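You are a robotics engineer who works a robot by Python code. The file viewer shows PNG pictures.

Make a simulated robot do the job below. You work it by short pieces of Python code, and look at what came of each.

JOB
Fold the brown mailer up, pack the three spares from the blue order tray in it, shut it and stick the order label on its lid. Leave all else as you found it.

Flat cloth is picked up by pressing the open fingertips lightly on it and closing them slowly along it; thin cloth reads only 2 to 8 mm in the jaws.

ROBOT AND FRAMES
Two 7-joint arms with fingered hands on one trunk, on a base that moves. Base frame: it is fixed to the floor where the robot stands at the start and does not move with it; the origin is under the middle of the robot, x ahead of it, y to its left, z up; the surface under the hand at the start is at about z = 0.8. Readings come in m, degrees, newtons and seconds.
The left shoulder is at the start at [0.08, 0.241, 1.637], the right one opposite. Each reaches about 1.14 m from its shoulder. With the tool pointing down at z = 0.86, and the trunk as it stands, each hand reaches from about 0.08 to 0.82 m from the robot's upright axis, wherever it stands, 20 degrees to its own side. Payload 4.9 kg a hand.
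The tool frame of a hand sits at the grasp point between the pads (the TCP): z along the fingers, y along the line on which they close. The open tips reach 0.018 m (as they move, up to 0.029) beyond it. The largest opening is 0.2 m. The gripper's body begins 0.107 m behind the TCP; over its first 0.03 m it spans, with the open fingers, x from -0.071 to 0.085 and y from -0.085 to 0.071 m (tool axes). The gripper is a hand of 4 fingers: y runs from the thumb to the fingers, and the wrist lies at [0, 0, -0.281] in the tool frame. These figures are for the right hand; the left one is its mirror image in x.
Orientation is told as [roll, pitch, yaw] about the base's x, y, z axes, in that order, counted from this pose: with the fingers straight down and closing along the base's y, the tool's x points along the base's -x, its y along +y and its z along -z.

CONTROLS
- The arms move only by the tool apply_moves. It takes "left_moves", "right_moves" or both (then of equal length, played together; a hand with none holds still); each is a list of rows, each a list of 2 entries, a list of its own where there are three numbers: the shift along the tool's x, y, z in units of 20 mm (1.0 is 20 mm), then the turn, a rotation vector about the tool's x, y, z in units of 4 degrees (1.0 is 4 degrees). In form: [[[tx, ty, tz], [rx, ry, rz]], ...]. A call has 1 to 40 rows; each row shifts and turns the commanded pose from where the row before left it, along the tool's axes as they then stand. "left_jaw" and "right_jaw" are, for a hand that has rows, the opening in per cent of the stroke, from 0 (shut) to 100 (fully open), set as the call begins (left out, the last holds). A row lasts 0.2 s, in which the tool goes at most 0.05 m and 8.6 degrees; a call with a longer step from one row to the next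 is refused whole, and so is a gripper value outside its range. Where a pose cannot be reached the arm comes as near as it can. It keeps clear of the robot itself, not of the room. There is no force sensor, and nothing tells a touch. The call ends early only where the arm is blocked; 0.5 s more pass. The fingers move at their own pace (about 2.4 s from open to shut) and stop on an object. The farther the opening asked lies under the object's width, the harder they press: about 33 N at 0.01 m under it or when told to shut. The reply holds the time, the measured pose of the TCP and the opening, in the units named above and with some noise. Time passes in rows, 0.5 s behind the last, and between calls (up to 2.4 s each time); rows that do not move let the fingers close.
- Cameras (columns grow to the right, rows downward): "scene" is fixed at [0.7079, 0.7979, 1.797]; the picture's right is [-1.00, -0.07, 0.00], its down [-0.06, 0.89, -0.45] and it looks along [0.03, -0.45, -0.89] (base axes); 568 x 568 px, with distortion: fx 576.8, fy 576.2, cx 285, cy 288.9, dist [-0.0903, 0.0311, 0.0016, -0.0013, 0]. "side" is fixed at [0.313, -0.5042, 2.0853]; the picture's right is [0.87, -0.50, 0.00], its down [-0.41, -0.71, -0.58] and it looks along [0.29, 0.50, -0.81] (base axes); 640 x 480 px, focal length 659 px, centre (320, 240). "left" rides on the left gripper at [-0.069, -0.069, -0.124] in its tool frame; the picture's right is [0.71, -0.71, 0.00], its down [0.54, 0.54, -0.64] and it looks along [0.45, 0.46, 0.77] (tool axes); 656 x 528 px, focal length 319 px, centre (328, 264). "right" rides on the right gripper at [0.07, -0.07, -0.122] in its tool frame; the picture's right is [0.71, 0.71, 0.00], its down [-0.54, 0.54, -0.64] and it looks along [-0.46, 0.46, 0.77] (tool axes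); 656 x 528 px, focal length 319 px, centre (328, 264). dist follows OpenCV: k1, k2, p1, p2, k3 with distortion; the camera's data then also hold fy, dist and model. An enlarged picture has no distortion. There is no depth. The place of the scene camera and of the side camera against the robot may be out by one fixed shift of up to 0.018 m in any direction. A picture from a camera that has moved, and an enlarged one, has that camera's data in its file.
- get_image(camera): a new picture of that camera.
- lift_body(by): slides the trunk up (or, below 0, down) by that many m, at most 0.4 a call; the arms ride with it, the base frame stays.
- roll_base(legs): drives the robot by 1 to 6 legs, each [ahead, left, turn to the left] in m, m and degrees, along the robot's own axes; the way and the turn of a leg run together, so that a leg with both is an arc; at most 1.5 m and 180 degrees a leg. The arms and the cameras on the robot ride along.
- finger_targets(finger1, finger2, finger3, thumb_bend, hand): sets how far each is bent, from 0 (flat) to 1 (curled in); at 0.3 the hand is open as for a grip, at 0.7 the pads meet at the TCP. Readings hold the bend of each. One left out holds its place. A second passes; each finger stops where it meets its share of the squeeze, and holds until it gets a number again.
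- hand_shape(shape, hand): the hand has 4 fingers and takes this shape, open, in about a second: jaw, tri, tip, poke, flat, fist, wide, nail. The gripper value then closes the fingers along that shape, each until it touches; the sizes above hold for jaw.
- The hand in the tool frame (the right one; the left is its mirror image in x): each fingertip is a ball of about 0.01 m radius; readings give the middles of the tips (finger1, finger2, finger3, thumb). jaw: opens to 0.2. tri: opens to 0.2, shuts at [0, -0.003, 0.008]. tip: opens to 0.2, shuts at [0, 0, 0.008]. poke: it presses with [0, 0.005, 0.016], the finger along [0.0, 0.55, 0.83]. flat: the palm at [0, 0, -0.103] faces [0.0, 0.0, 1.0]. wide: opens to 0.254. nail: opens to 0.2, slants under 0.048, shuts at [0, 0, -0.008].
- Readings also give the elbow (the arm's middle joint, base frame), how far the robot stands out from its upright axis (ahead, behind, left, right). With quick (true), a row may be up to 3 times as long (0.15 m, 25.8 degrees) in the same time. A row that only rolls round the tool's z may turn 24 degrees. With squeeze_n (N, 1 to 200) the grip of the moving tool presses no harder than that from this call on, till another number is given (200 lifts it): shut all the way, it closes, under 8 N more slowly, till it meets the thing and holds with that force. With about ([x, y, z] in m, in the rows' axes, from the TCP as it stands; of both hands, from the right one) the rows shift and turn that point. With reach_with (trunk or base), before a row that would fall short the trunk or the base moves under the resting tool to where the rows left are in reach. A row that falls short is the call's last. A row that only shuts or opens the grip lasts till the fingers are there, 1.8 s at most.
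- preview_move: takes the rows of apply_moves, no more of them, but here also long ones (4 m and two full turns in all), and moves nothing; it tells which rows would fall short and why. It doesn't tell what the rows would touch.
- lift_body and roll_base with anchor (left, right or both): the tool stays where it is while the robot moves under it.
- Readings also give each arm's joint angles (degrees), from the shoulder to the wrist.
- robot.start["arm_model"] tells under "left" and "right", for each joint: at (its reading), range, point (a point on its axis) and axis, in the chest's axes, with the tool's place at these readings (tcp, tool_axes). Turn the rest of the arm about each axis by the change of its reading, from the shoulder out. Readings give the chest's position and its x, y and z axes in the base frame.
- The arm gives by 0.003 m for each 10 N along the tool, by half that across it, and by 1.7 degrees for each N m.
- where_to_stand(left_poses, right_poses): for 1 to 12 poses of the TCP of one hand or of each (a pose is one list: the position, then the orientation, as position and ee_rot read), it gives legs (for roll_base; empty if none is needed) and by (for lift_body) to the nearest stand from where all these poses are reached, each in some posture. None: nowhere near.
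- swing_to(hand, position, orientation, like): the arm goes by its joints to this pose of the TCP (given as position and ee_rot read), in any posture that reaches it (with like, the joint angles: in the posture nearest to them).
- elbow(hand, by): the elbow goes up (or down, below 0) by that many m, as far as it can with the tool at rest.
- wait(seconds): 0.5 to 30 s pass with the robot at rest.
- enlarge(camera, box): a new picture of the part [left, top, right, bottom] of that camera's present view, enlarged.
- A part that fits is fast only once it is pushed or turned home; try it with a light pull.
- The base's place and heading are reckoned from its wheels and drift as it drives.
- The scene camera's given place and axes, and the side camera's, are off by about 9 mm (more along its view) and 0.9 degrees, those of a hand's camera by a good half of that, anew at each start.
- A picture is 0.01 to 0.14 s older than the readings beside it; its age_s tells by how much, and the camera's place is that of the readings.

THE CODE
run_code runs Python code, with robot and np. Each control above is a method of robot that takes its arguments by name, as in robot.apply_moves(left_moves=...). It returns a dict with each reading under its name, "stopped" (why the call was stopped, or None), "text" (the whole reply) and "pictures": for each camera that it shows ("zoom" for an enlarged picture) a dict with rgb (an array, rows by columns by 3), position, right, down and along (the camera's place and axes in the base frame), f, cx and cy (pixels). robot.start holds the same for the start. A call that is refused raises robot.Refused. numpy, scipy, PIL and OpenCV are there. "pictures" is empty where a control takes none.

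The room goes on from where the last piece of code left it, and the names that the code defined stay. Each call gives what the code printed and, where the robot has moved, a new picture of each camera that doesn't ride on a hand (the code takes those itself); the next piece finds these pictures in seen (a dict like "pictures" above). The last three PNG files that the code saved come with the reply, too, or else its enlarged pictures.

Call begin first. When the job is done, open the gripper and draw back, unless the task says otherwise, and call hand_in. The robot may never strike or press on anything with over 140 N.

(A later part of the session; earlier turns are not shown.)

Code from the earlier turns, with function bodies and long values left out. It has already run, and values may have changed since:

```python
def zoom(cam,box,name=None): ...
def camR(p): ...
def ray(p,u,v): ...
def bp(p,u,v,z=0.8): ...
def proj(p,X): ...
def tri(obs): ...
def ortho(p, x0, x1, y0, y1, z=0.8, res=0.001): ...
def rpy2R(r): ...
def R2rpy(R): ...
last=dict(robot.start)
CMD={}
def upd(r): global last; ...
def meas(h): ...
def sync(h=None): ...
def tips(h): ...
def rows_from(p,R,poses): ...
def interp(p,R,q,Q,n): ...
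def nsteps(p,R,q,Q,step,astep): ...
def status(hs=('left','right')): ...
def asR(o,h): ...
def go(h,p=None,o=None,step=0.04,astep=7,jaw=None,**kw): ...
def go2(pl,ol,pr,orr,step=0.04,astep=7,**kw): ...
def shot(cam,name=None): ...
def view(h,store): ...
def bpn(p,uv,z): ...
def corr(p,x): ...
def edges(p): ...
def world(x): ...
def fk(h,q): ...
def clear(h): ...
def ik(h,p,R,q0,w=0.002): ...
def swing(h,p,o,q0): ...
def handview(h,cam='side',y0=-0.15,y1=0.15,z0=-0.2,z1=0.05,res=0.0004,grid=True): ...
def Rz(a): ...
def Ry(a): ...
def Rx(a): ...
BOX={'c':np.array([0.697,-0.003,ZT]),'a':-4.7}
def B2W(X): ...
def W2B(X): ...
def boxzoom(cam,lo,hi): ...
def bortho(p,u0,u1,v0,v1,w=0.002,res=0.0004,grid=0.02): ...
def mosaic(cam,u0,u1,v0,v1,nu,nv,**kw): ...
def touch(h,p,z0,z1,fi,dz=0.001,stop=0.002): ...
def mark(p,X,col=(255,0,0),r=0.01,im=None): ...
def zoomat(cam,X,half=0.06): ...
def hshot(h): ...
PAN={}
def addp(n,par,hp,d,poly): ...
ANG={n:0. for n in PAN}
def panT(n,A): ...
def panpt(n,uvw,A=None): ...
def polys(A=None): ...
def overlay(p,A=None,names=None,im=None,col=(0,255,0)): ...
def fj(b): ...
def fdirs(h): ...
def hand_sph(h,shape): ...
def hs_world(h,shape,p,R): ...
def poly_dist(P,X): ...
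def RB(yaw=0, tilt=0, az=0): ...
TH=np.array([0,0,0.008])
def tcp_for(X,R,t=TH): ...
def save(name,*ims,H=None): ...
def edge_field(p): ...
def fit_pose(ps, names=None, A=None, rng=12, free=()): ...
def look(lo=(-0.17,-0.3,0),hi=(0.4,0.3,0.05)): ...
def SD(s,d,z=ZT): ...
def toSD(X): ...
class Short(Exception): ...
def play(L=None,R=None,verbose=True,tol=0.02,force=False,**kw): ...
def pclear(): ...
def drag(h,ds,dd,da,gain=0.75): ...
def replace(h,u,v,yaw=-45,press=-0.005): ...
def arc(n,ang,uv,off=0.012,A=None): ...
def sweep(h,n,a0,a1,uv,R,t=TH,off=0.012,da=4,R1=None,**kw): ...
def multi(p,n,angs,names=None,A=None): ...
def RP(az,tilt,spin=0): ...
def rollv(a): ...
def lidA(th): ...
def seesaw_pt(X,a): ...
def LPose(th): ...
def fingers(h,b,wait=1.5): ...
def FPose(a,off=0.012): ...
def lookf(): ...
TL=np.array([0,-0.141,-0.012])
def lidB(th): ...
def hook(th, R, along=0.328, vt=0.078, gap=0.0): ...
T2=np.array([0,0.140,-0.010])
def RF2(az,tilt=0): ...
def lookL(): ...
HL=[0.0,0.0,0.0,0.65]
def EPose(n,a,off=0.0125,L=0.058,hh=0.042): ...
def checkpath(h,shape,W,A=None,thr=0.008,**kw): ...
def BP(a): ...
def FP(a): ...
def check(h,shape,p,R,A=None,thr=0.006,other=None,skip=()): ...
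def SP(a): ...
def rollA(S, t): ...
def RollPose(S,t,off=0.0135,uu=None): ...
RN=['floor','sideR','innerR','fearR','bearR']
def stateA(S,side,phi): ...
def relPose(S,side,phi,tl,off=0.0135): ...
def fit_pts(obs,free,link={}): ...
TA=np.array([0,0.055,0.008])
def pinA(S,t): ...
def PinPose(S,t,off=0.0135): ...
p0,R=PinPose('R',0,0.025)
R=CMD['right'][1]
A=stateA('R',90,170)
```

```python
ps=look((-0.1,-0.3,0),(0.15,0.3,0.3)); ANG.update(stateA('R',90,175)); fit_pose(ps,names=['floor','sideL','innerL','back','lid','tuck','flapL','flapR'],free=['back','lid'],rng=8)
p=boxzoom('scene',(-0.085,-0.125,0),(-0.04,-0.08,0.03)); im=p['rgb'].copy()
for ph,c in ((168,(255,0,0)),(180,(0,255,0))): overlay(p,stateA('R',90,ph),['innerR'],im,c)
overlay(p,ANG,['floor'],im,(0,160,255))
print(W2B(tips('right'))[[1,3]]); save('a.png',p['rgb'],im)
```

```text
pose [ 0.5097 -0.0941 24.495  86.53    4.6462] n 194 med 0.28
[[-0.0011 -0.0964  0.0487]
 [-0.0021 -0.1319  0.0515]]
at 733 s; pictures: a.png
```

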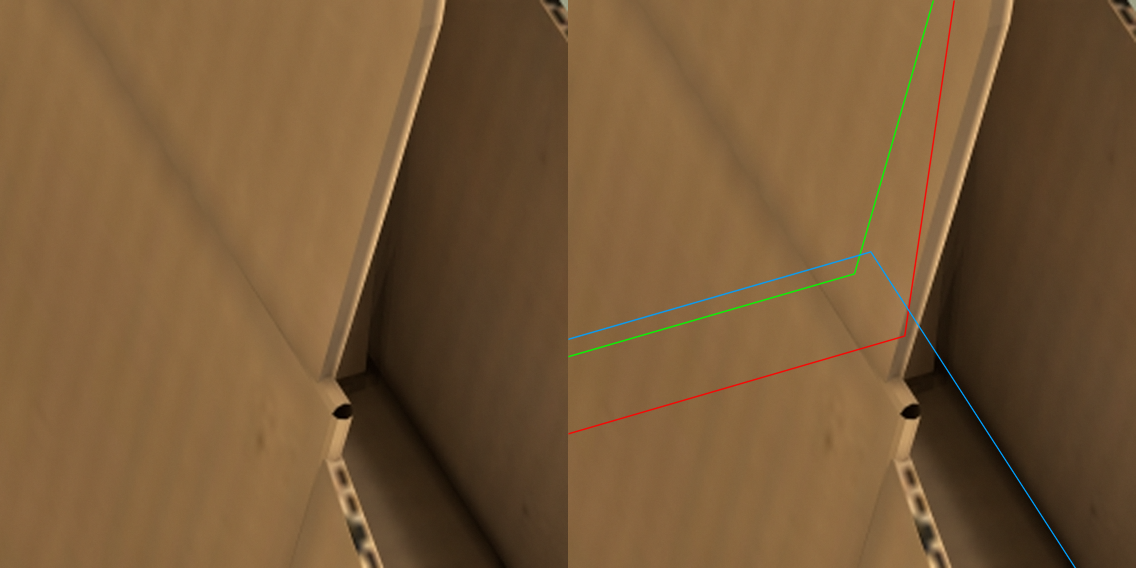

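```python
upd(robot.finger_targets(finger2=0.62,hand='right')); upd(robot.finger_targets(finger2=0.52,thumb_bend=0.62,hand='right'))
go('right',CMD['right'][0]+[0,0,0.04],step=0.005); go('right',CMD['right'][0]+Rz(BOX['a'])@[-0.03,-0.02,0.06],step=0.015)
upd(robot.wait(seconds=1))
ANG.update(stateA('R',86,115))
p=boxzoom('side',(-0.1,-0.17,0),(0.1,-0.02,0.12)); h_=hshot('right'); q=boxzoom('scene',(-0.1,-0.17,0),(0.0,-0.02,0.12))
save('a.png',overlay(p,ANG,RN),overlay(h_,ANG,RN),overlay(q,ANG,RN),H=528)
```

```text
right p [ 0.5539 -0.2003  0.8992] rpy [-0.1, -6.9, 24.1] err mm [-1.1 -0.2  1.2] deg [-0.1  0.1  0. ] w 0.1288
right p [ 0.5336 -0.2308  0.9597] rpy [-0.1, -6.9, 24.1] err mm [-2.4 -0.1  1.7] deg [-0.1  0.1  0. ] w 0.1288
at 741 s; pictures: scene, side, a.png
```

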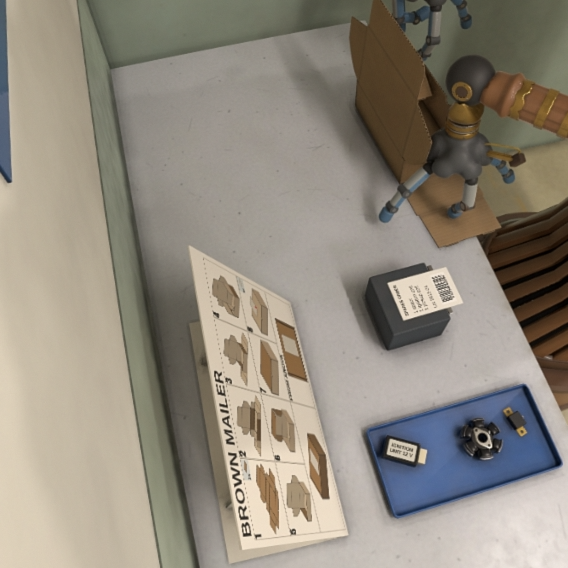

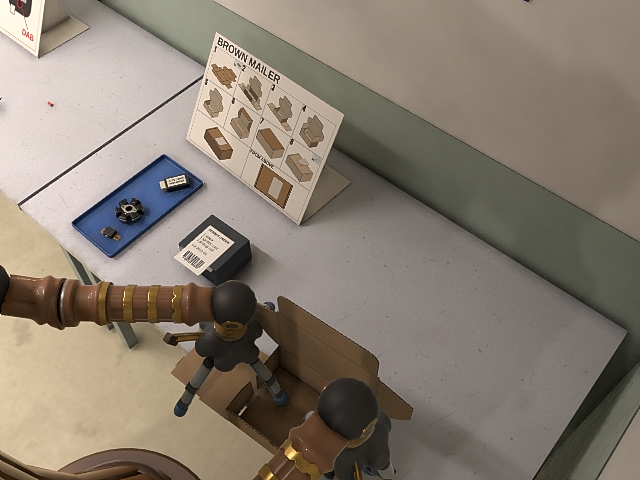

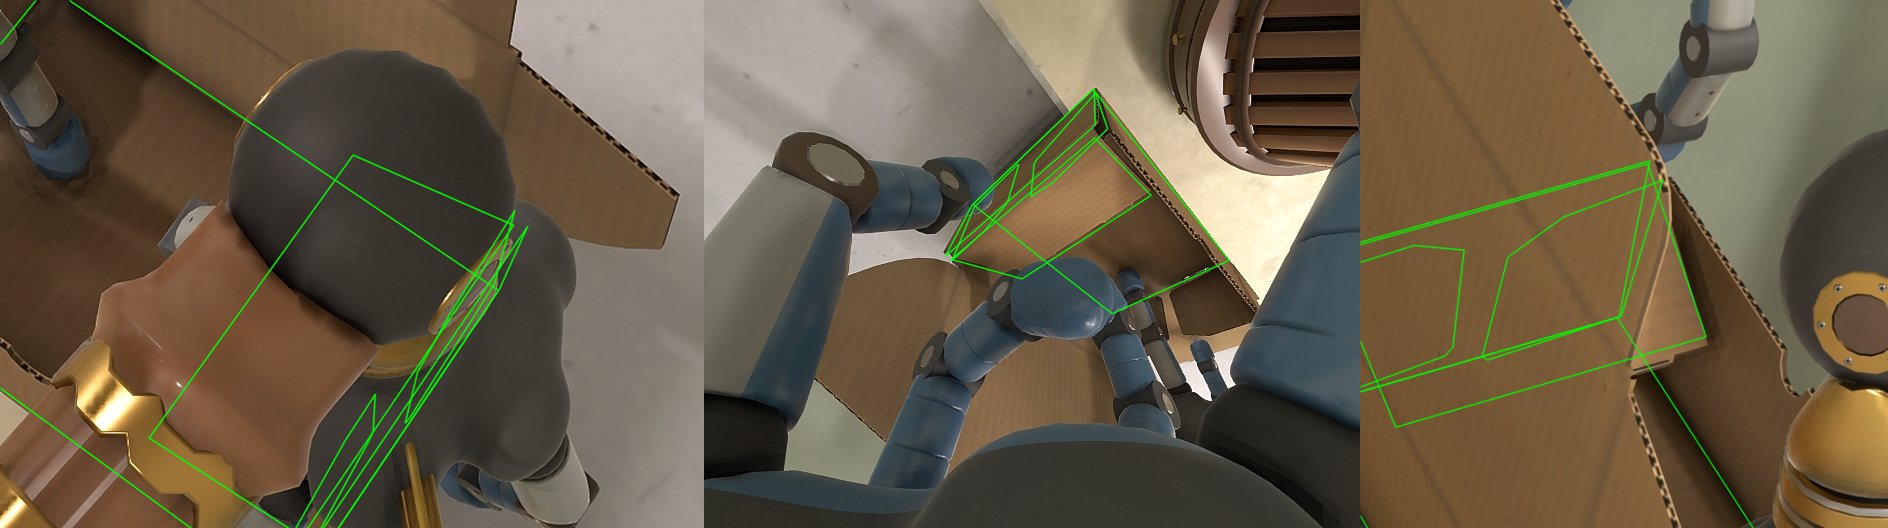

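```python
ANG.update(stateA('R',87,116))
Rj=RB(-45,4,0)
go('right',B2W([-0.03,-0.14,0.16]),Rj,jaw=46); upd(robot.wait(seconds=1.5)); print(last['right_fingertips'],last['right_shape'])
J46=[0.516]*4
for hh,ph in [(0.10,116),(0.08,116),(0.065,128),(0.05,142),(0.04,149),(0.034,152)]:
    print(hh,check('right',J46,B2W([0.001,-0.114,hh]),Rj,stateA('R',89,ph),thr=0.005,other=('left',HL,*meas('left'))))
```

```text
right p [ 0.5386 -0.2335  0.9617] rpy [2.8, -2.9, -20.3] err mm [-1.8  0.5  1.7] deg [-0.1 -0.1  0.3] w 0.092
[[0.0553, 0.0001, 0.0081], [-0.0002, 0.0553, 0.008], [-0.0558, -0.0004, 0.0077], [0.0002, -0.0558, 0.0084]] jaw
0.1 
0.08 innerR/f0.2:-1 innerR/f0.tip:-9 innerR/f1.2:4 innerR/f1.tip:-4
0.065 innerR/f0.2:-4 innerR/f0.tip:-12 innerR/f1.2:1 innerR/f1.tip:-7
0.05 innerR/f0.2:-1 innerR/f0.tip:-8 innerR/f1.2:3 innerR/f1.tip:-5
0.04 innerR/f0.2:1 innerR/f0.tip:-6 innerR/f1.2:4 innerR/f1.tip:-3
0.034 innerR/f0.2:1 innerR/f0.tip:-5 innerR/f1.2:4 innerR/f1.tip:-2
at 744 s; pictures: scene, side
```

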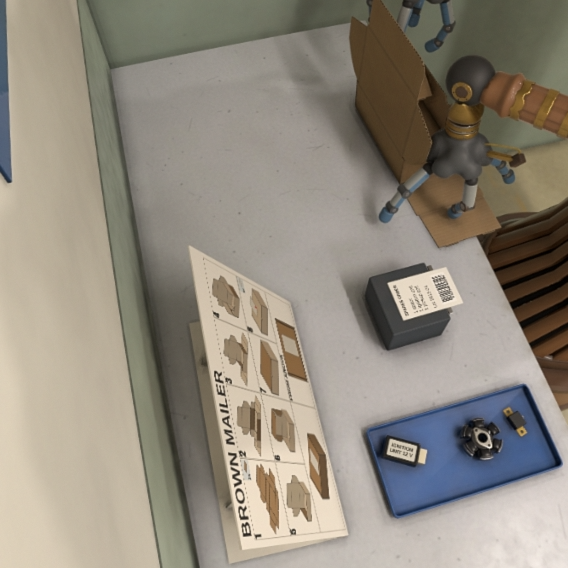

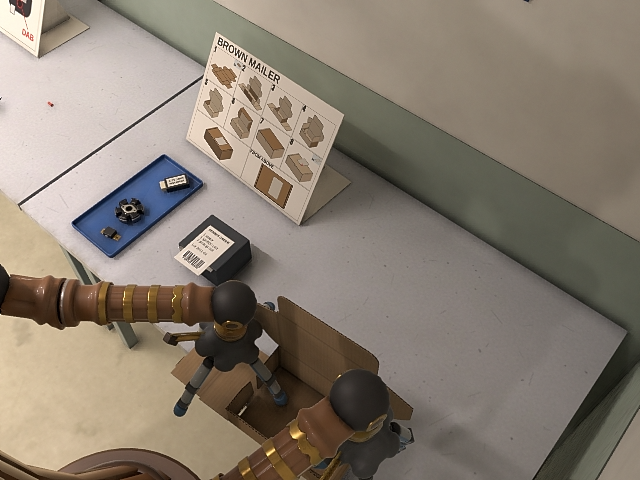

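```python
go('right',B2W([0.0,-0.101,0.12]),Rj,step=0.02); go('right',B2W([0.0,-0.101,0.062]),step=0.004)
go('right',B2W([0.0,-0.108,0.048]),step=0.002,jaw=34,squeeze_n=20); print(W2B(tips('right')).round(4).tolist())
go('right',B2W([0.0,-0.113,0.035]),step=0.002,jaw=26); upd(robot.wait(seconds=0.5)); print(W2B(tips('right')).round(4).tolist())
i0=hshot('right')['rgb']
go('right',B2W([0.0,-0.1165,0.034]),step=0.0007,jaw=0); upd(robot.wait(seconds=1.5)); print(W2B(tips('right')).round(4).tolist(),last['right_width'])
p=boxzoom('scene',(-0.085,-0.125,0),(-0.04,-0.08,0.03)); im=p['rgb'].copy()
for ph,c in ((168,(255,0,0)),(180,(0,255,0))): overlay(p,stateA('R',90,ph),['innerR'],im,c)
save('a.png',i0,hshot('right')['rgb'],im)
```

```text
right p [ 0.5508 -0.184   0.9197] rpy [2.8, -2.8, -20.1] err mm [-0.8  2.1 -0.3] deg [-0.   0.   0.5] w 0.092
right p [ 0.5508 -0.1853  0.8622] rpy [2.8, -2.8, -20.2] err mm [-0.8  0.8  0.2] deg [-0.   0.   0.4] w 0.092
right p [ 0.5521 -0.1929  0.8471] rpy [2.9, -2.7, -20.5] err mm [-2.4 -0.5 -0.9] deg [0.1 0.1 0.1] w 0.068
[[-0.0355, -0.0722, 0.0354], [0.0289, -0.0767, 0.0414], [0.0303, -0.1397, 0.0406], [-0.0328, -0.1389, 0.0368]]
right p [ 0.5557 -0.1932  0.835 ] rpy [3.2, -2.6, -20.3] err mm [-0.8  3.8 -0. ] deg [0.4 0.1 0.3] w 0.0535
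[[-0.0252, -0.0847, 0.0266], [0.0223, -0.0868, 0.029], [0.0223, -0.1343, 0.0293], [-0.023, -0.135, 0.0255]]
right p [ 0.5559 -0.201   0.832 ] rpy [2.9, -2.7, -20.4] err mm [-2.1 -0.8 -2. ] deg [0.1 0.1 0.2] w 0.0333
[[-0.0188, -0.1019, 0.0286], [0.0118, -0.1033, 0.0313], [0.0049, -0.1265, 0.0305], [-0.0114, -0.1267, 0.0291]] 0.0339
at 758 s; pictures: scene, side, a.png
```

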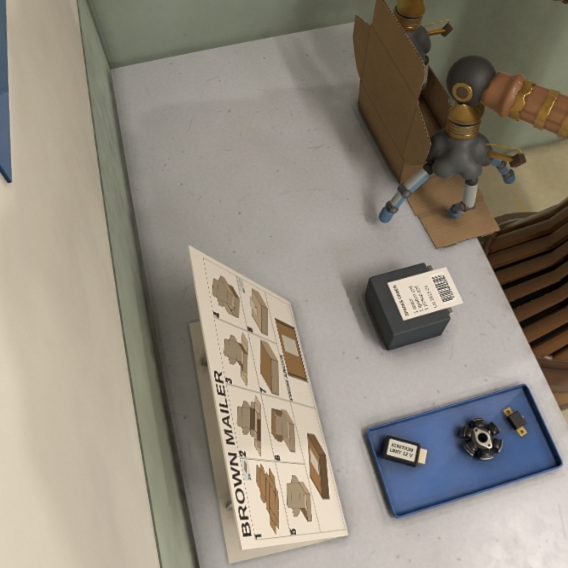

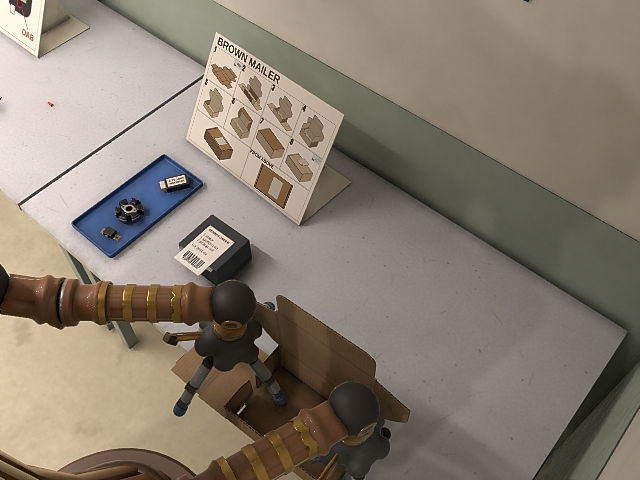

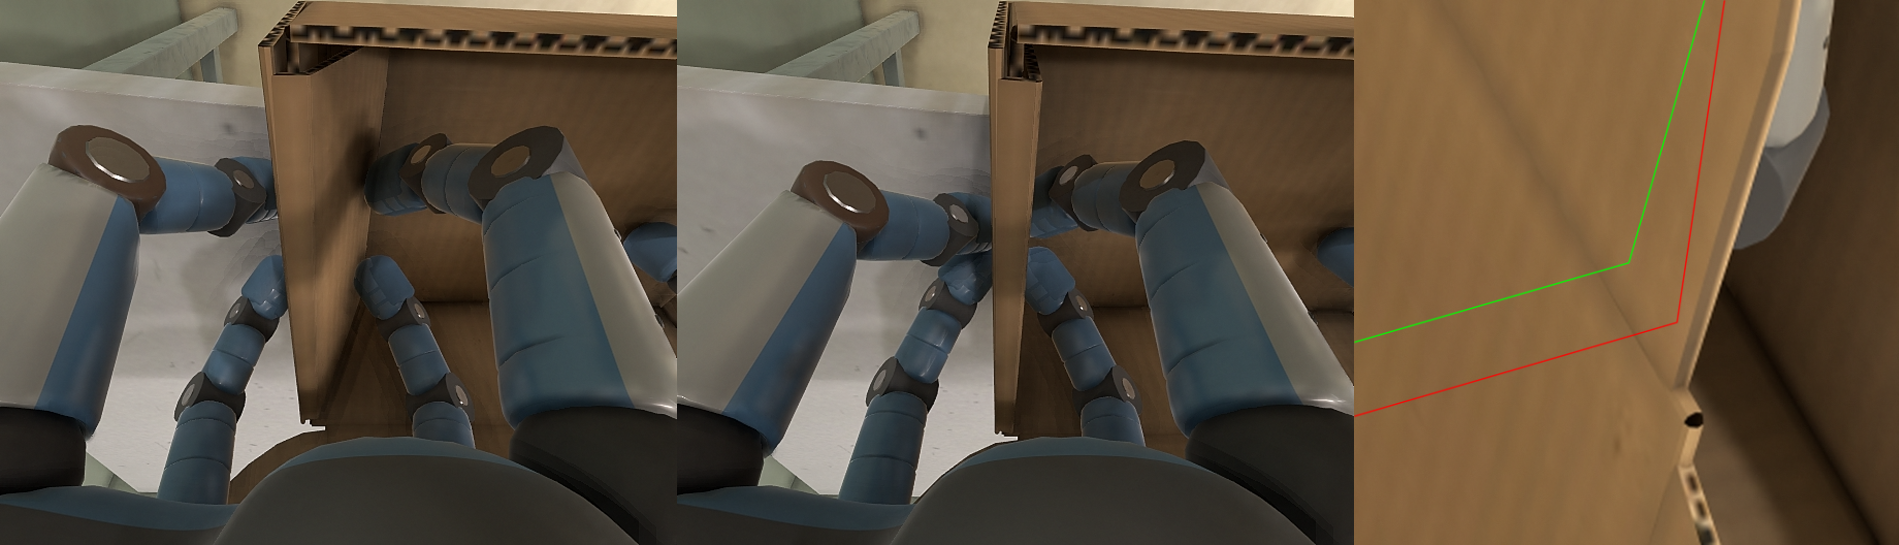

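```python
go('right',jaw=30); upd(robot.wait(seconds=1.5)); i0=hshot('right')['rgb']; print(W2B(tips('right')).round(4).tolist())
go('right',B2W([-0.005,-0.113,0.12]),step=0.008); go('right',B2W([-0.04,-0.02,0.15]),RB(-45,10,0),step=0.02)
ANG.update(stateA('R',90,180)); ANG.update(fearR=90,bearR=90)
ps=look((-0.1,-0.3,0),(0.15,0.3,0.3)); fit_pose(ps,names=['floor','sideL','innerL','back','lid','tuck','flapL','flapR'],free=['back','lid'],rng=8)
save('a.png',i0,hshot('right')['rgb'],overlay(boxzoom('side',(-0.1,-0.17,0),(0.1,-0.02,0.12)),ANG,RN))
```

```text
right p [ 0.5563 -0.1992  0.8344] rpy [3.0, -2.8, -20.2] err mm [-1.7  1.   0.4] deg [ 0.2 -0.   0.4] w 0.0609
[[-0.0288, -0.0875, 0.0244], [0.0276, -0.0868, 0.0281], [0.0283, -0.1432, 0.029], [-0.0285, -0.1437, 0.0242]]
right p [ 0.5517 -0.199   0.9202] rpy [3.0, -2.8, -20.2] err mm [-0.3  0.   0.2] deg [ 0.2 -0.   0.4] w 0.0609
right p [ 0.4796 -0.1277  0.9492] rpy [7.1, -7.2, -21.0] err mm [-2.   1.2 -0.8] deg [-0.1 -0.1 -0.1] w 0.0609
pose [ 0.5062 -0.0936 22.5778 86.3484  4.8606] n 187 med 0.25
at 765 s; pictures: scene, side, a.png
```

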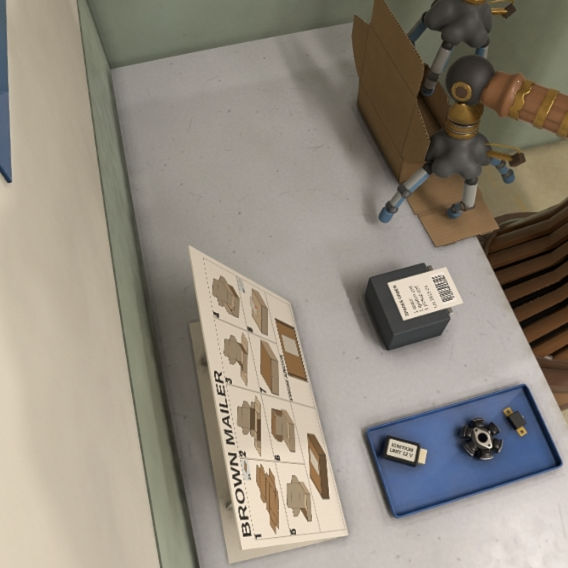

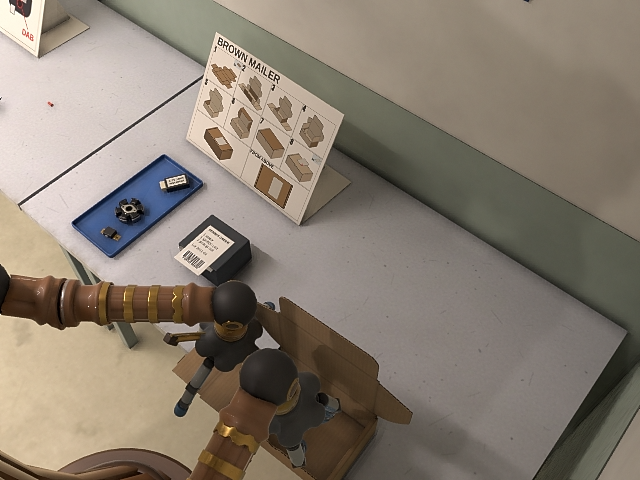

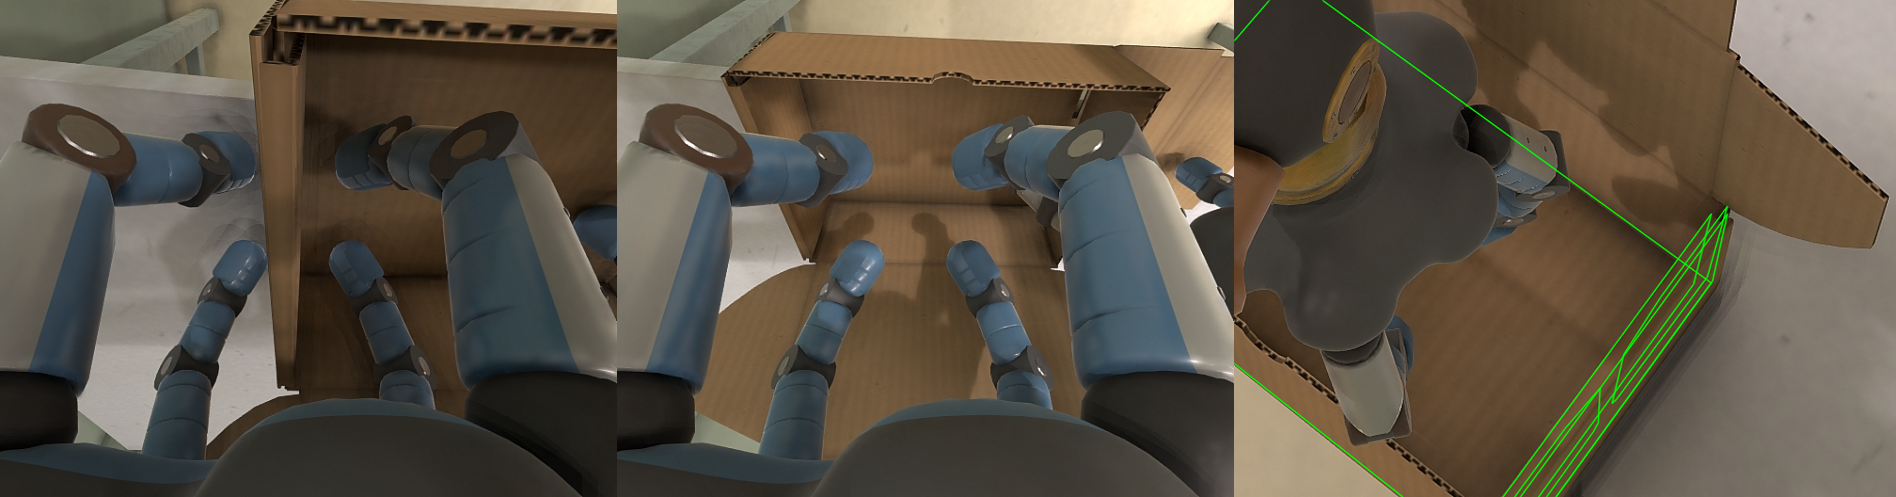

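```python
CONE=[0.69]*4
go('right',jaw=3); upd(robot.wait(seconds=1)); print(last['right_fingertips'])
Rc=RB(-45,11,75); pc=B2W([0.008,-0.048,0.0225])
print(check('right',CONE,pc,Rc,thr=0.012,other=('left',HL,*meas('left'))))
go('right',pc+Rz(BOX['a'])@[-0.01,0,0.09],Rc); go('right',pc+[0,0,0.005],step=0.012); go('right',pc+[0,0,-0.007],step=0.004); print(W2B(tips('right')).round(4).tolist())
# left: unload, then out and up
go('left',CMD['left'][0],RF2(-90,-11),astep=1)
W_=[(CMD['left'][0]+[0,0,0.015],RF2(-90,-11)),(CMD['left'][0]+Rz(BOX['a'])@[-0.018,0.005,0.05],RF2(-90,-11)),(CMD['left'][0]+Rz(BOX['a'])@[-0.03,0.015,0.11],RF2(-90,-8)),(B2W([-0.07,0.30,0.15]),RF2(-90,0))]
checkpath('left',HL,W_,thr=0.004)
for w in W_: go('left',*w,step=0.015,verbose=False)
clear('left'); upd(robot.hand_shape(shape='poke',hand='left'))
ps=look((-0.1,-0.3,0),(0.15,0.3,0.3)); fit_pose(ps,names=['floor','sideL','innerL','back','lid','tuck','flapL','flapR'],free=['back','lid'],rng=8); print(toSD(B2W([[0,0.19,0],[0,0,0]])))
save('a.png',overlay(boxzoom('side',(-0.1,0.0,0),(0.1,0.2,0.1))),multi(boxzoom('scene',(0.05,0.09,0.08),(0.1,0.19,0.23)),'flapL',[-10,0,10],['flapL','lid']),multi(boxzoom('side',(0.05,0.09,0.08),(0.1,0.19,0.23)),'flapL',[-10,0,10],['flapL','lid']))
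```

```text
right p [ 0.4798 -0.128   0.949 ] rpy [7.3, -7.1, -21.0] err mm [-1.8  0.9 -1. ] deg [ 0.2 -0.1 -0. ] w 0.008
[[0.0126, 0.0004, 0.0084], [-0.0003, 0.0124, 0.0081], [-0.0138, 0.0001, 0.0092], [-0.0006, -0.013, 0.0081]]
floor/f0.2:10 floor/f0.tip:3 floor/f1.2:11 floor/f1.tip:4 floor/f2.2:6 floor/f2.tip:0 floor/f3.2:5 floor/f3.tip:-0 lid/palm:8 fearR/f3.0:6 fearR/f3.1:11 bearR/f2.0:7 bearR/f2.1:10 sideR/f2.0:8 sideR/f3.0:8 stripR/f2.0:3 stripR/f3.0:3 innerR/f2.0:3 innerR/f2.1:7 innerR/f3.0:3 innerR/f3.1:8 table/f0.2:12 table/f0.tip:5 table/f1.tip:6 table/f2.2:8 table/f2.tip:2 table/f3.2:7 table/f3.tip:2
right p [ 0.5205 -0.1383  0.9115] rpy [9.4, 5.6, -21.6] err mm [-2.3  0.4 -1. ] deg [-0.1  0.2  0.4] w 0.0058
right p [ 0.5311 -0.1321  0.8256] rpy [9.4, 5.6, -21.6] err mm [-1.   2.8 -1.9] deg [-0.1  0.2  0.4] w 0.0058
right p [ 0.5296 -0.1355  0.8226] rpy [9.2, 5.1, -21.7] err mm [-2.5 -0.6  7.1] deg [-0.5 -0.2  0.3] w 0.0068
[[-0.0019, -0.0373, 0.0162], [0.0153, -0.0369, 0.0158], [0.016, -0.0528, 0.0148], [-0.0008, -0.0538, 0.0148]]
left p [0.4384 0.1014 0.8243] rpy [-9.2, 0.0, -156.8] err mm [ 4.4 -0.5  2.4] deg [-1.7 -0.7  0.6] w 0.1275
leg 0 {'table/f1.tip': 1, 'flapL/palm': 0, 'floor/f1.tip': -1, 'flapL/f2.0': 2}
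leg 1 {'flapL/f2.0': 1}
leg 2 {}
leg 3 {}
left elbow [-0.0204  0.3819  1.203 ] wall clr elbow 1.076 wrist 0.750 q [-49.9, -27.7, 19.9, 125.7, 9.3, -99.3, -33.7]
pose [ 0.5062 -0.0933 22.4354 86.1359  5.0973] n 267 med 0.37
[[0.6377 0.0243]
 [0.448  0.034 ]]
at 782 s; pictures: scene, side, a.png
```

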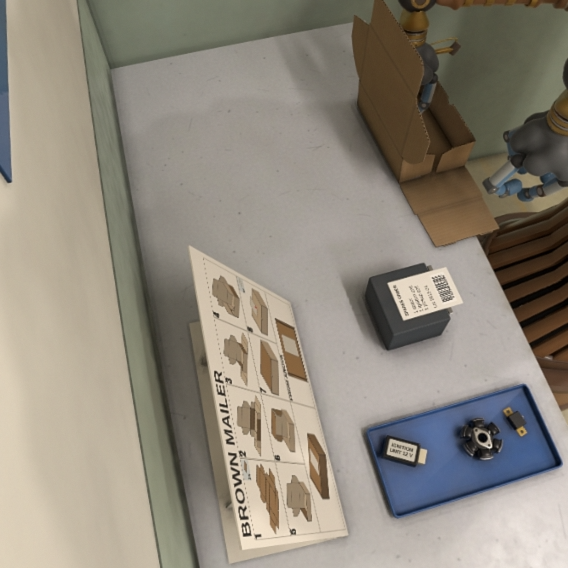

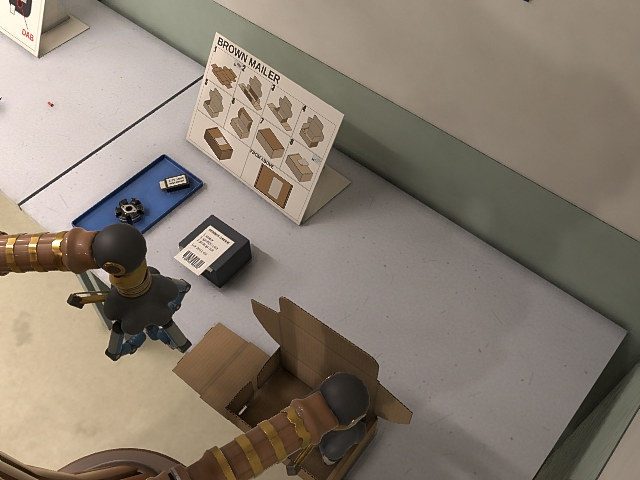

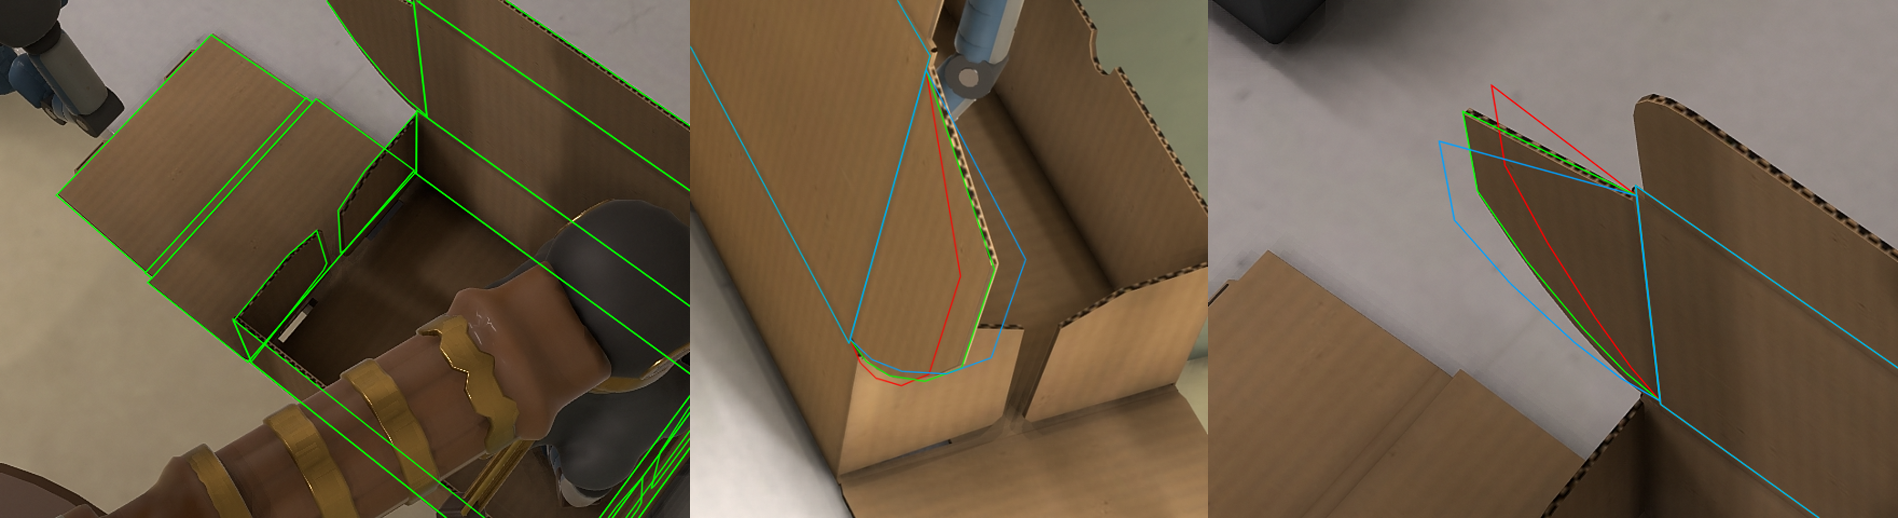

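```python
import inspect
print(TH,T2,TL,TA)
ps=look(lo=(-0.2,-0.2,0),hi=(0.25,0.32,0.3))
save('a.png',ps[0]['rgb'],ps[1]['rgb'])
save('b.png',overlay(ps[0]),overlay(ps[1]))
status(); clear('left'); clear('right')
```

```text
[0.    0.    0.008] [ 0.    0.14 -0.01] [ 0.    -0.141 -0.012] [0.    0.055 0.008]
left p [0.3289 0.1578 0.9492] rpy [0.0, 0.0, -157.4] err mm [ 2.5  1.3 -0.8] deg [0. 0. 0.] w 0.0
right p [ 0.5311 -0.1339  0.8241] rpy [9.0, 5.0, -21.8] err mm [-1.   1.   8.6] deg [-0.7 -0.2  0.2] w 0.0056
left elbow [-0.0173  0.3825  1.2002] wall clr elbow 1.075 wrist 0.749 q [-49.9, -27.5, 19.9, 125.8, 9.3, -99.5, -33.8]
right elbow [ 0.1302 -0.2122  1.1692] wall clr elbow 0.465 wrist 0.358 q [-73.4, 3.6, 70.4, 84.7, 7.0, -86.7, -65.2]
at 782 s; pictures: a.png, b.png
```

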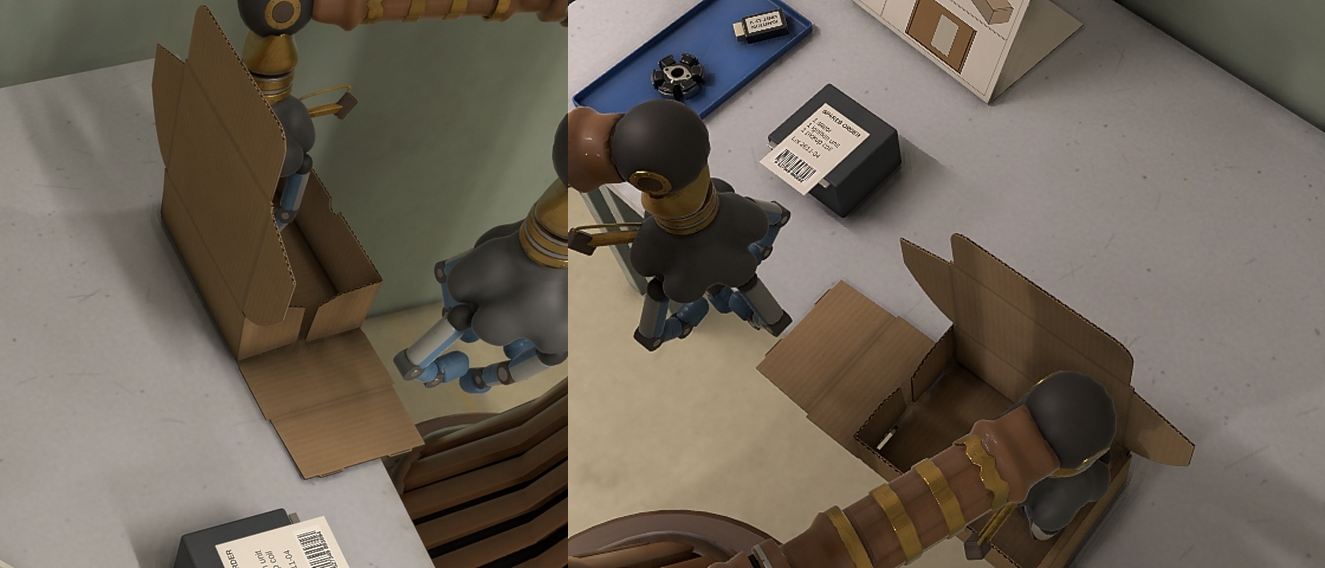

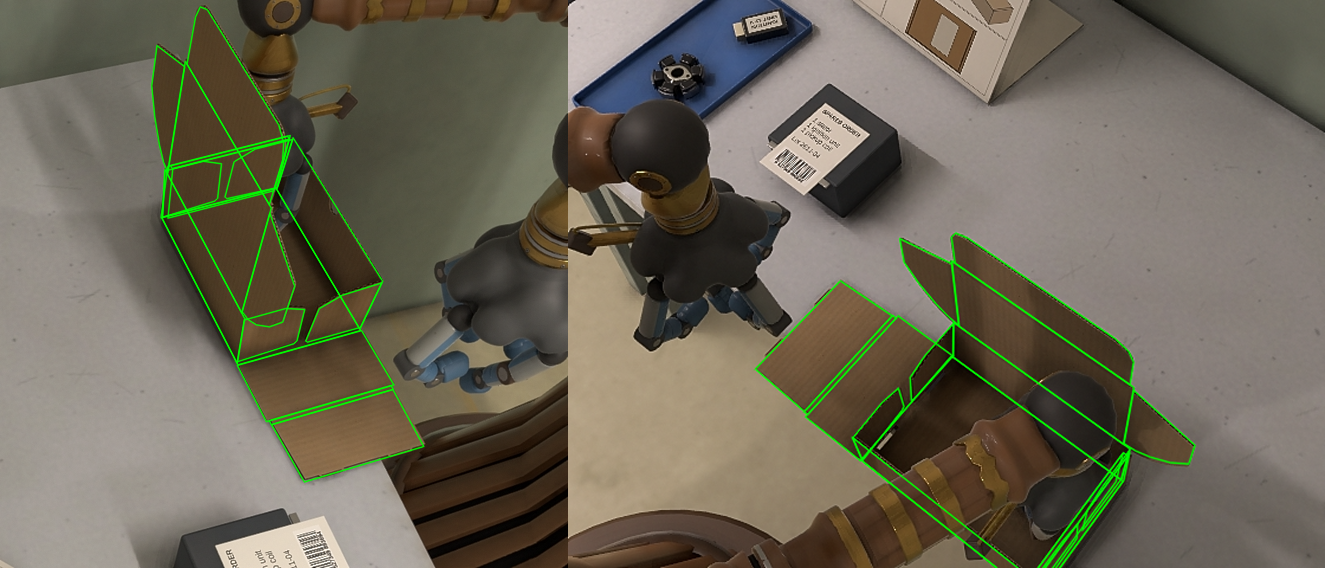

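```python
def LPose(t,off=0.0135):
    A=rollA('L',max(t,0)); A['sideL']=min(t,91)
    phi=np.interp(t,[0,15,45,91],[0,8,11,14]) if t<=91 else 14+(t-91)
    A['stripL']=A['innerL']=phi/2
    az=-np.interp(t,[0,28,60,91,190],[55,50,58,70,70]); tl=np.interp(t,[0,28,60,91,140,190],[45,38,36,35,33,33]); R=RP(az,tl)
    uu=np.interp(t,[0,28,60,91],[-0.055,-0.05,-0.035,-0.025])
    return tcp_for(panpt('innerL',[uu,np.interp(t,[28,60,120],[0.274,0.272,0.268]),0.001-off],A),R),R,A
oth=('right',CONE,*meas('right'))
q=np.array(last['left_joint angles'])
for t in [-5,0,5,10,20,28,45,60,75,91,110,130,150,165,175,188]:
    p,R,A=LPose(t); q,e=ik('left',p,R,q)
    print(t,W2B(p).round(3),np.round(q),round(e,3),check('left','poke',p,R,A if t>=0 else ANG,thr=0.008,other=oth))
```

```text
-5 [-0.058  0.277 -0.02 ] [-36. -38.   8.  94.  27. -13. -25.] 0.002 table/f2.1:-3 table/f2.2:-5
0 [-0.058  0.279 -0.007] [-35. -39.   8.  97.  26. -15. -25.] 0.0 innerL/f3.1:7 innerL/f3.2:-3 innerL/f3.tip:1 table/f2.2:6
5 [-0.057  0.279  0.01 ] [-31. -40.   7. 101.  24. -19. -24.] 0.0 innerL/f3.2:-2 innerL/f3.tip:2
10 [-0.056  0.278  0.027] [-28. -40.   6. 105.  21. -24. -22.] 0.0 innerL/f3.2:-0 innerL/f3.tip:1
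20 [-0.055  0.271  0.057] [-22. -41.   4. 111.  16. -32. -19.] 0.0 innerL/f3.2:2 innerL/f3.tip:2
28 [-0.053  0.262  0.078] [-18. -40.   1. 115.  11. -38. -16.] 0.0 innerL/f3.2:2 innerL/f3.tip:2
45 [-0.045  0.233  0.116] [-21. -38.   1. 120.  11. -47. -17.] 0.0 innerL/f3.2:5 innerL/f3.tip:1
60 [-0.037  0.2    0.141] [-22. -34.   1. 122.  11. -54. -18.] 0.0 innerL/f3.2:7 innerL/f3.tip:2
75 [-0.032  0.162  0.155] [-24. -29.   1. 122.  13. -59. -21.] 0.0 innerL/f3.tip:1
91 [-0.027  0.119  0.159] [-27. -23.   1. 119.  15. -64. -25.] 0.0 innerL/f3.tip:2
110 [-0.027  0.098  0.153] [-27. -21.  -1. 117.  12. -64. -22.] 0.0 innerL/f3.tip:1
130 [-0.027  0.079  0.141] [-27. -18.  -2. 114.  11. -64. -20.] 0.0 innerL/f3.tip:2
150 [-0.026  0.065  0.124] [-28. -17.  -3. 110.  10. -62. -19.] 0.0 innerL/f3.2:7 innerL/f3.tip:1
165 [-0.026  0.059  0.108] [-28. -16.  -3. 107.   9. -60. -19.] 0.0 innerL/f3.2:5 innerL/f3.tip:2 hand/f1.1:8 hand/f1.2:7
175 [-0.026  0.057  0.097] [-28. -16.  -4. 105.  10. -59. -19.] 0.0 innerL/f3.2:4 innerL/f3.tip:1 hand/f1.1:2 hand/f1.2:4
188 [-0.026  0.057  0.083] [-28. -15.  -4. 103.  10. -57. -20.] 0.0 innerL/f3.1:5 innerL/f3.2:2 innerL/f3.tip:1 hand/f1.1:-1 hand/f1.2:7
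at 782 s; pictures: none, as the robot has not moved
```

```python
def minclr(h,shape,p,R,A,excl=()):
    s=check(h,shape,p,R,A,thr=0.03); d={}
    for o in s.split():
        k,v=o.split(':'); d[k]=int(v)
    v=[(vv,k) for k,vv in d.items() if not any(e in k for e in excl)]
    return min(v) if v else (30,'')
res=[]
for az in [-70,-55,-40,-25,-10]:
  for tl in [35,42,50,58]:
    for uu in [-0.055,-0.062]:
      for vv in [0.27,0.277]:
        R=RP(az,tl); p=tcp_for([uu,vv,-0.0165],R)
        m=minclr('left','poke',p,R,ANG,excl=('innerL/f3.tip','innerL/f3.2'))
        m2=minclr('left','poke',p,R,ANG,excl=('table','f3.tip'))
        res.append((min(m[0],m2[0]+3),az,tl,uu,vv,m,m2))
for r in sorted(res,reverse=True)[:14]: print(r)
print(PAN['innerL']['poly'], last['text'][-900:])
```

```text
(8, -10, 58, -0.055, 0.277, (14, 'innerL/f0.2'), (5, 'innerL/f3.2'))
(8, -10, 58, -0.055, 0.27, (13, 'innerL/f0.2'), (5, 'innerL/f3.2'))
(8, -10, 58, -0.062, 0.277, (21, 'innerL/f0.2'), (5, 'innerL/f3.2'))
(8, -10, 58, -0.062, 0.27, (20, 'innerL/f0.2'), (5, 'innerL/f3.2'))
(8, -25, 58, -0.055, 0.277, (14, 'innerL/f3.1'), (5, 'innerL/f3.2'))
(8, -25, 58, -0.055, 0.27, (13, 'innerL/f3.1'), (5, 'innerL/f3.2'))
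(8, -25, 58, -0.062, 0.277, (19, 'innerL/f3.1'), (5, 'innerL/f3.2'))
(8, -25, 58, -0.062, 0.27, (19, 'innerL/f3.1'), (5, 'innerL/f3.2'))
(8, -40, 58, -0.055, 0.277, (14, 'innerL/f3.1'), (5, 'innerL/f3.2'))
(8, -40, 58, -0.055, 0.27, (11, 'innerL/f3.1'), (5, 'innerL/f3.2'))
(8, -40, 58, -0.062, 0.277, (18, 'innerL/f3.1'), (5, 'innerL/f3.2'))
(8, -40, 58, -0.062, 0.27, (15, 'innerL/f3.1'), (5, 'innerL/f3.2'))
(6, -10, 50, -0.062, 0.277, (18, 'innerL/f0.2'), (3, 'innerL/f3.2'))
(6, -10, 50, -0.062, 0.27, (18, 'innerL/f0.2'), (3, 'innerL/f3.2'))
[[-0.0745  0.2075  0.001 ]
 [ 0.0745  0.2075  0.001 ]
 [ 0.0715  0.287   0.001 ]
 [-0.0715  0.287   0.001 ]] 
left_shape: poke
left_bend: [0.75, 0.76, 0.75, 0.83]
left_fingertips: [[-0.0312, 0.0, -0.0348], [0.0, 0.0308, -0.0355], [0.0326, -0.0002, -0.0357], [0.0001, 0.002, 0.0071]]
left_joint angles: [-49.9, -27.5, 19.9, 125.8, 9.3, -99.5, -33.8]
left_elbow: [-0.0173, 0.3825, 1.2002]
right_position: [0.5311, -0.1339, 0.8241]
right_ee_rot: [9.0, 5.0, -21.8]
right_width: 0.0056
right_shape: jaw
right_bend: [0.68, 0.68, 0.69, 0.69]
right_fingertips: [[0.0128, 0.0001, 0.0082], [0.0005, 0.0141, 0.0082], [-0.0139, 0.0004, 0.0082], [0.0001, -0.013, 0.0082]]
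right_joint angles: [-73.4, 3.6, 70.4, 84.7, 7.0, -86.7, -65.2]
right_elbow: [0.1302, -0.2122, 1.1692]
trunk travel left (down, up): [-0.634, 0.206]
robot x, y, heading: [0.0017, 0.0006, -0.1]
stands out: [0.606, 0.3, 0.465, 0.337]
chest position: [0.0012, 0.0014, 1.6153]
chest axes: [[1.0, 0.0, -0.0003], [0.0, 1.0, -0.0007], [0.0003, 0.0007, 1.0]]
at 782 s; pictures: none, as the robot has not moved
```

```python
R=RP(-35,52)
W=[(tcp_for([-0.115,0.285,0.07],R),R),(tcp_for([-0.102,0.28,-0.019],R),R)]
checkpath('left','poke',W+[(tcp_for([-0.058,0.272,-0.019],R),R)])
for p,Q in W: go('left',p,Q)
clear('left')
ps=look(lo=(-0.2,0.1,-0.03),hi=(0.1,0.35,0.1))
X=meas('left')[0]+meas('left')[1]@TH
save('a.png',overlay(ps[0],names=['innerL','sideL']),overlay(ps[1],names=['innerL','sideL']),overlay(hshot('left'),names=['innerL','sideL']))
```

```text
leg 0 {}
leg 1 {}
leg 2 {'innerL/f3.2': 5}
left p [0.2866 0.1293 0.8743] rpy [52.0, -0.5, -102.6] err mm [ 1.6  1.7 -0.6] deg [-0.5  0.1 -0. ] w 0.0
left p [0.3006 0.129  0.7832] rpy [52.3, -0.4, -102.5] err mm [ 1.7  1.1 -2.7] deg [-0.5 -0.2  0.1] w 0.0
left elbow [-0.1926  0.2432  1.2591] wall clr elbow 1.002 wrist 0.849 q [-1.8, -42.4, -8.0, 90.8, -13.6, 3.4, 6.6]
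at 786 s; pictures: scene, side, a.png
```

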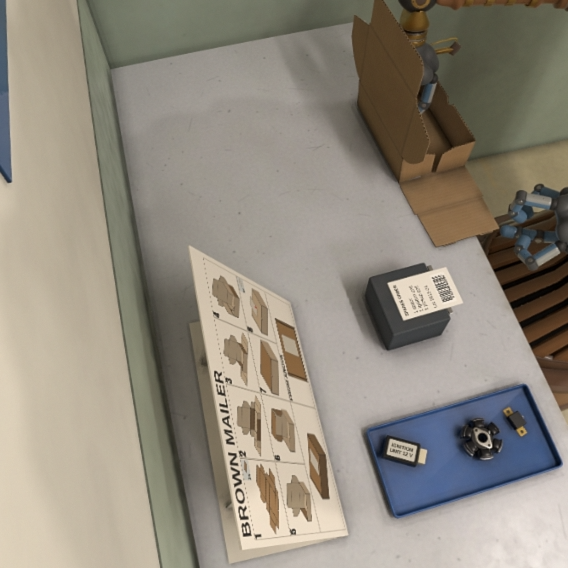

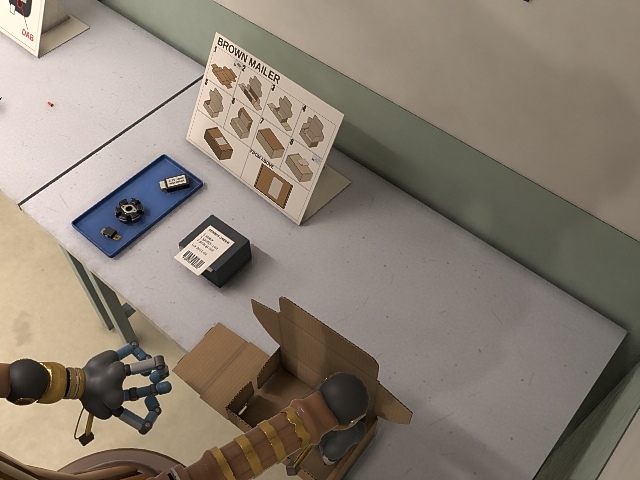

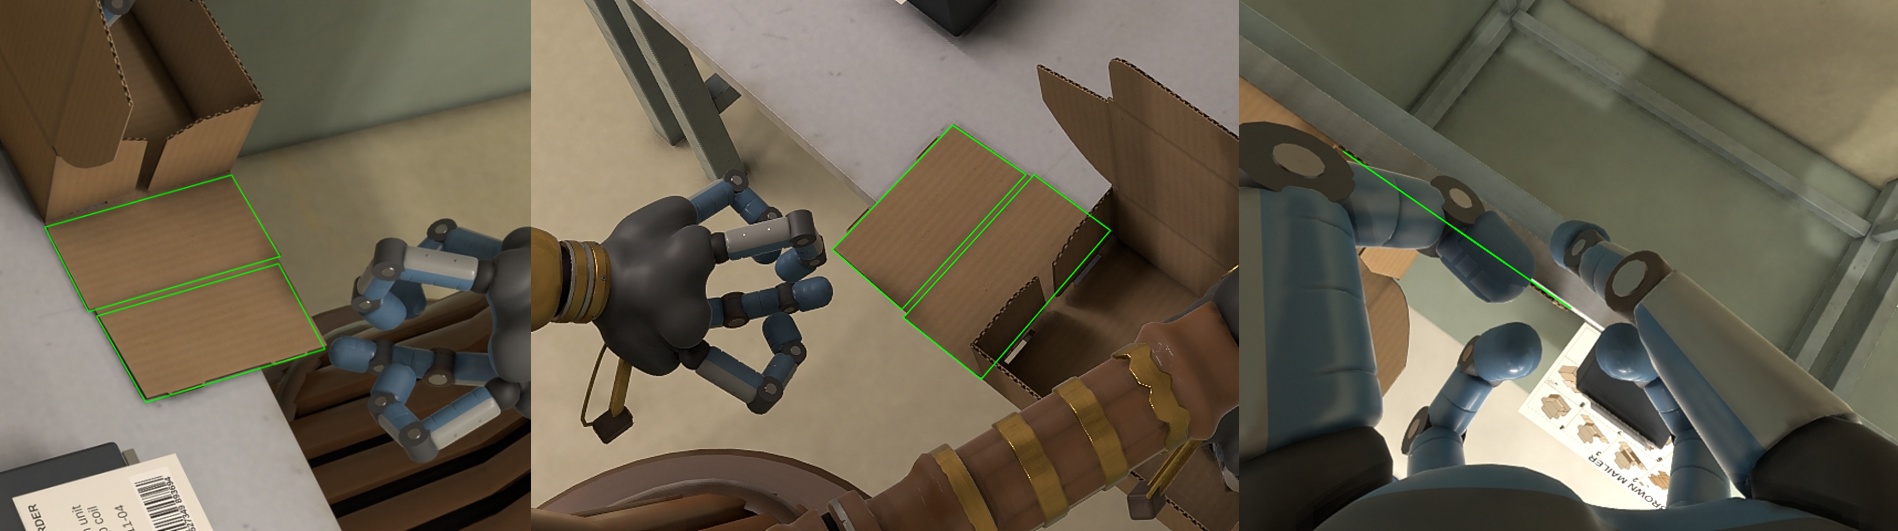

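```python
def LPose(t,off=0.0135):
    A=dict(ANG); A['sideL']=min(t,91)
    phi=np.interp(t,[0,15,45,91],[0,8,11,14]) if t<=91 else 14+(t-91)
    A['stripL']=A['innerL']=phi/2
    az=-np.interp(t,[0,28,60,91,190],[35,42,58,70,70]); tl=np.interp(t,[0,28,60,91,140,190],[52,44,37,35,33,33]); R=RP(az,tl)
    uu=np.interp(t,[0,10,28,60,91],[-0.056,-0.052,-0.046,-0.035,-0.025])
    return tcp_for(panpt('innerL',[uu,np.interp(t,[28,60,120],[0.272,0.272,0.268]),0.001-off],A),R),R,A
for t in [0,4,8,14,20,28,36,45]:
    p,R,A=LPose(t); print(t,check('left','poke',p,R,A,thr=0.008,other=oth))
R=RP(-35,52)
go('left',tcp_for([-0.058,0.272,-0.017],R),R,step=0.015)
play(L=[LPose(t)[:2] for t in np.arange(0,46,3)])
A=LPose(45)[2]
ps=look(lo=(-0.15,-0.15,0),hi=(0.15,0.33,0.22))
save('a.png',overlay(ps[0],A),overlay(ps[1],A)); status(); clear('left')
```

```text
0 innerL/f3.1:8 innerL/f3.2:-1 innerL/f3.tip:1
4 innerL/f3.1:7 innerL/f3.2:-1 innerL/f3.tip:1
8 innerL/f3.1:7 innerL/f3.2:0 innerL/f3.tip:1
14 innerL/f3.2:1 innerL/f3.tip:1
20 innerL/f3.2:2 innerL/f3.tip:2
28 innerL/f3.2:3 innerL/f3.tip:2
36 innerL/f3.2:4 innerL/f3.tip:1
45 innerL/f3.2:5 innerL/f3.tip:2
left p [0.3456 0.1379 0.7877] rpy [51.9, -0.4, -102.6] err mm [ 3.   0.6 -0.2] deg [-0.4  0.2 -0. ] w 0.0
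left p [0.3786 0.1067 0.9148] rpy [40.2, -0.2, -118.1] err mm [ 1.4  1.5 -0.5] deg [-0.1  0.2 -0. ] w 0.0
left p [0.3786 0.1067 0.9148] rpy [40.2, -0.2, -118.1] err mm [ 1.4  1.5 -0.5] deg [-0.1  0.2 -0. ] w 0.0
right p [ 0.5312 -0.1336  0.8245] rpy [9.0, 5.0, -21.7] err mm [-0.9  1.3  9. ] deg [-0.7 -0.2  0.3] w 0.0052
left elbow [-0.1304  0.3854  1.2467] wall clr elbow 1.115 wrist 0.818 q [-34.1, -39.7, 5.1, 119.0, 2.0, -39.3, 2.3]
at 791 s; pictures: scene, side, a.png
```

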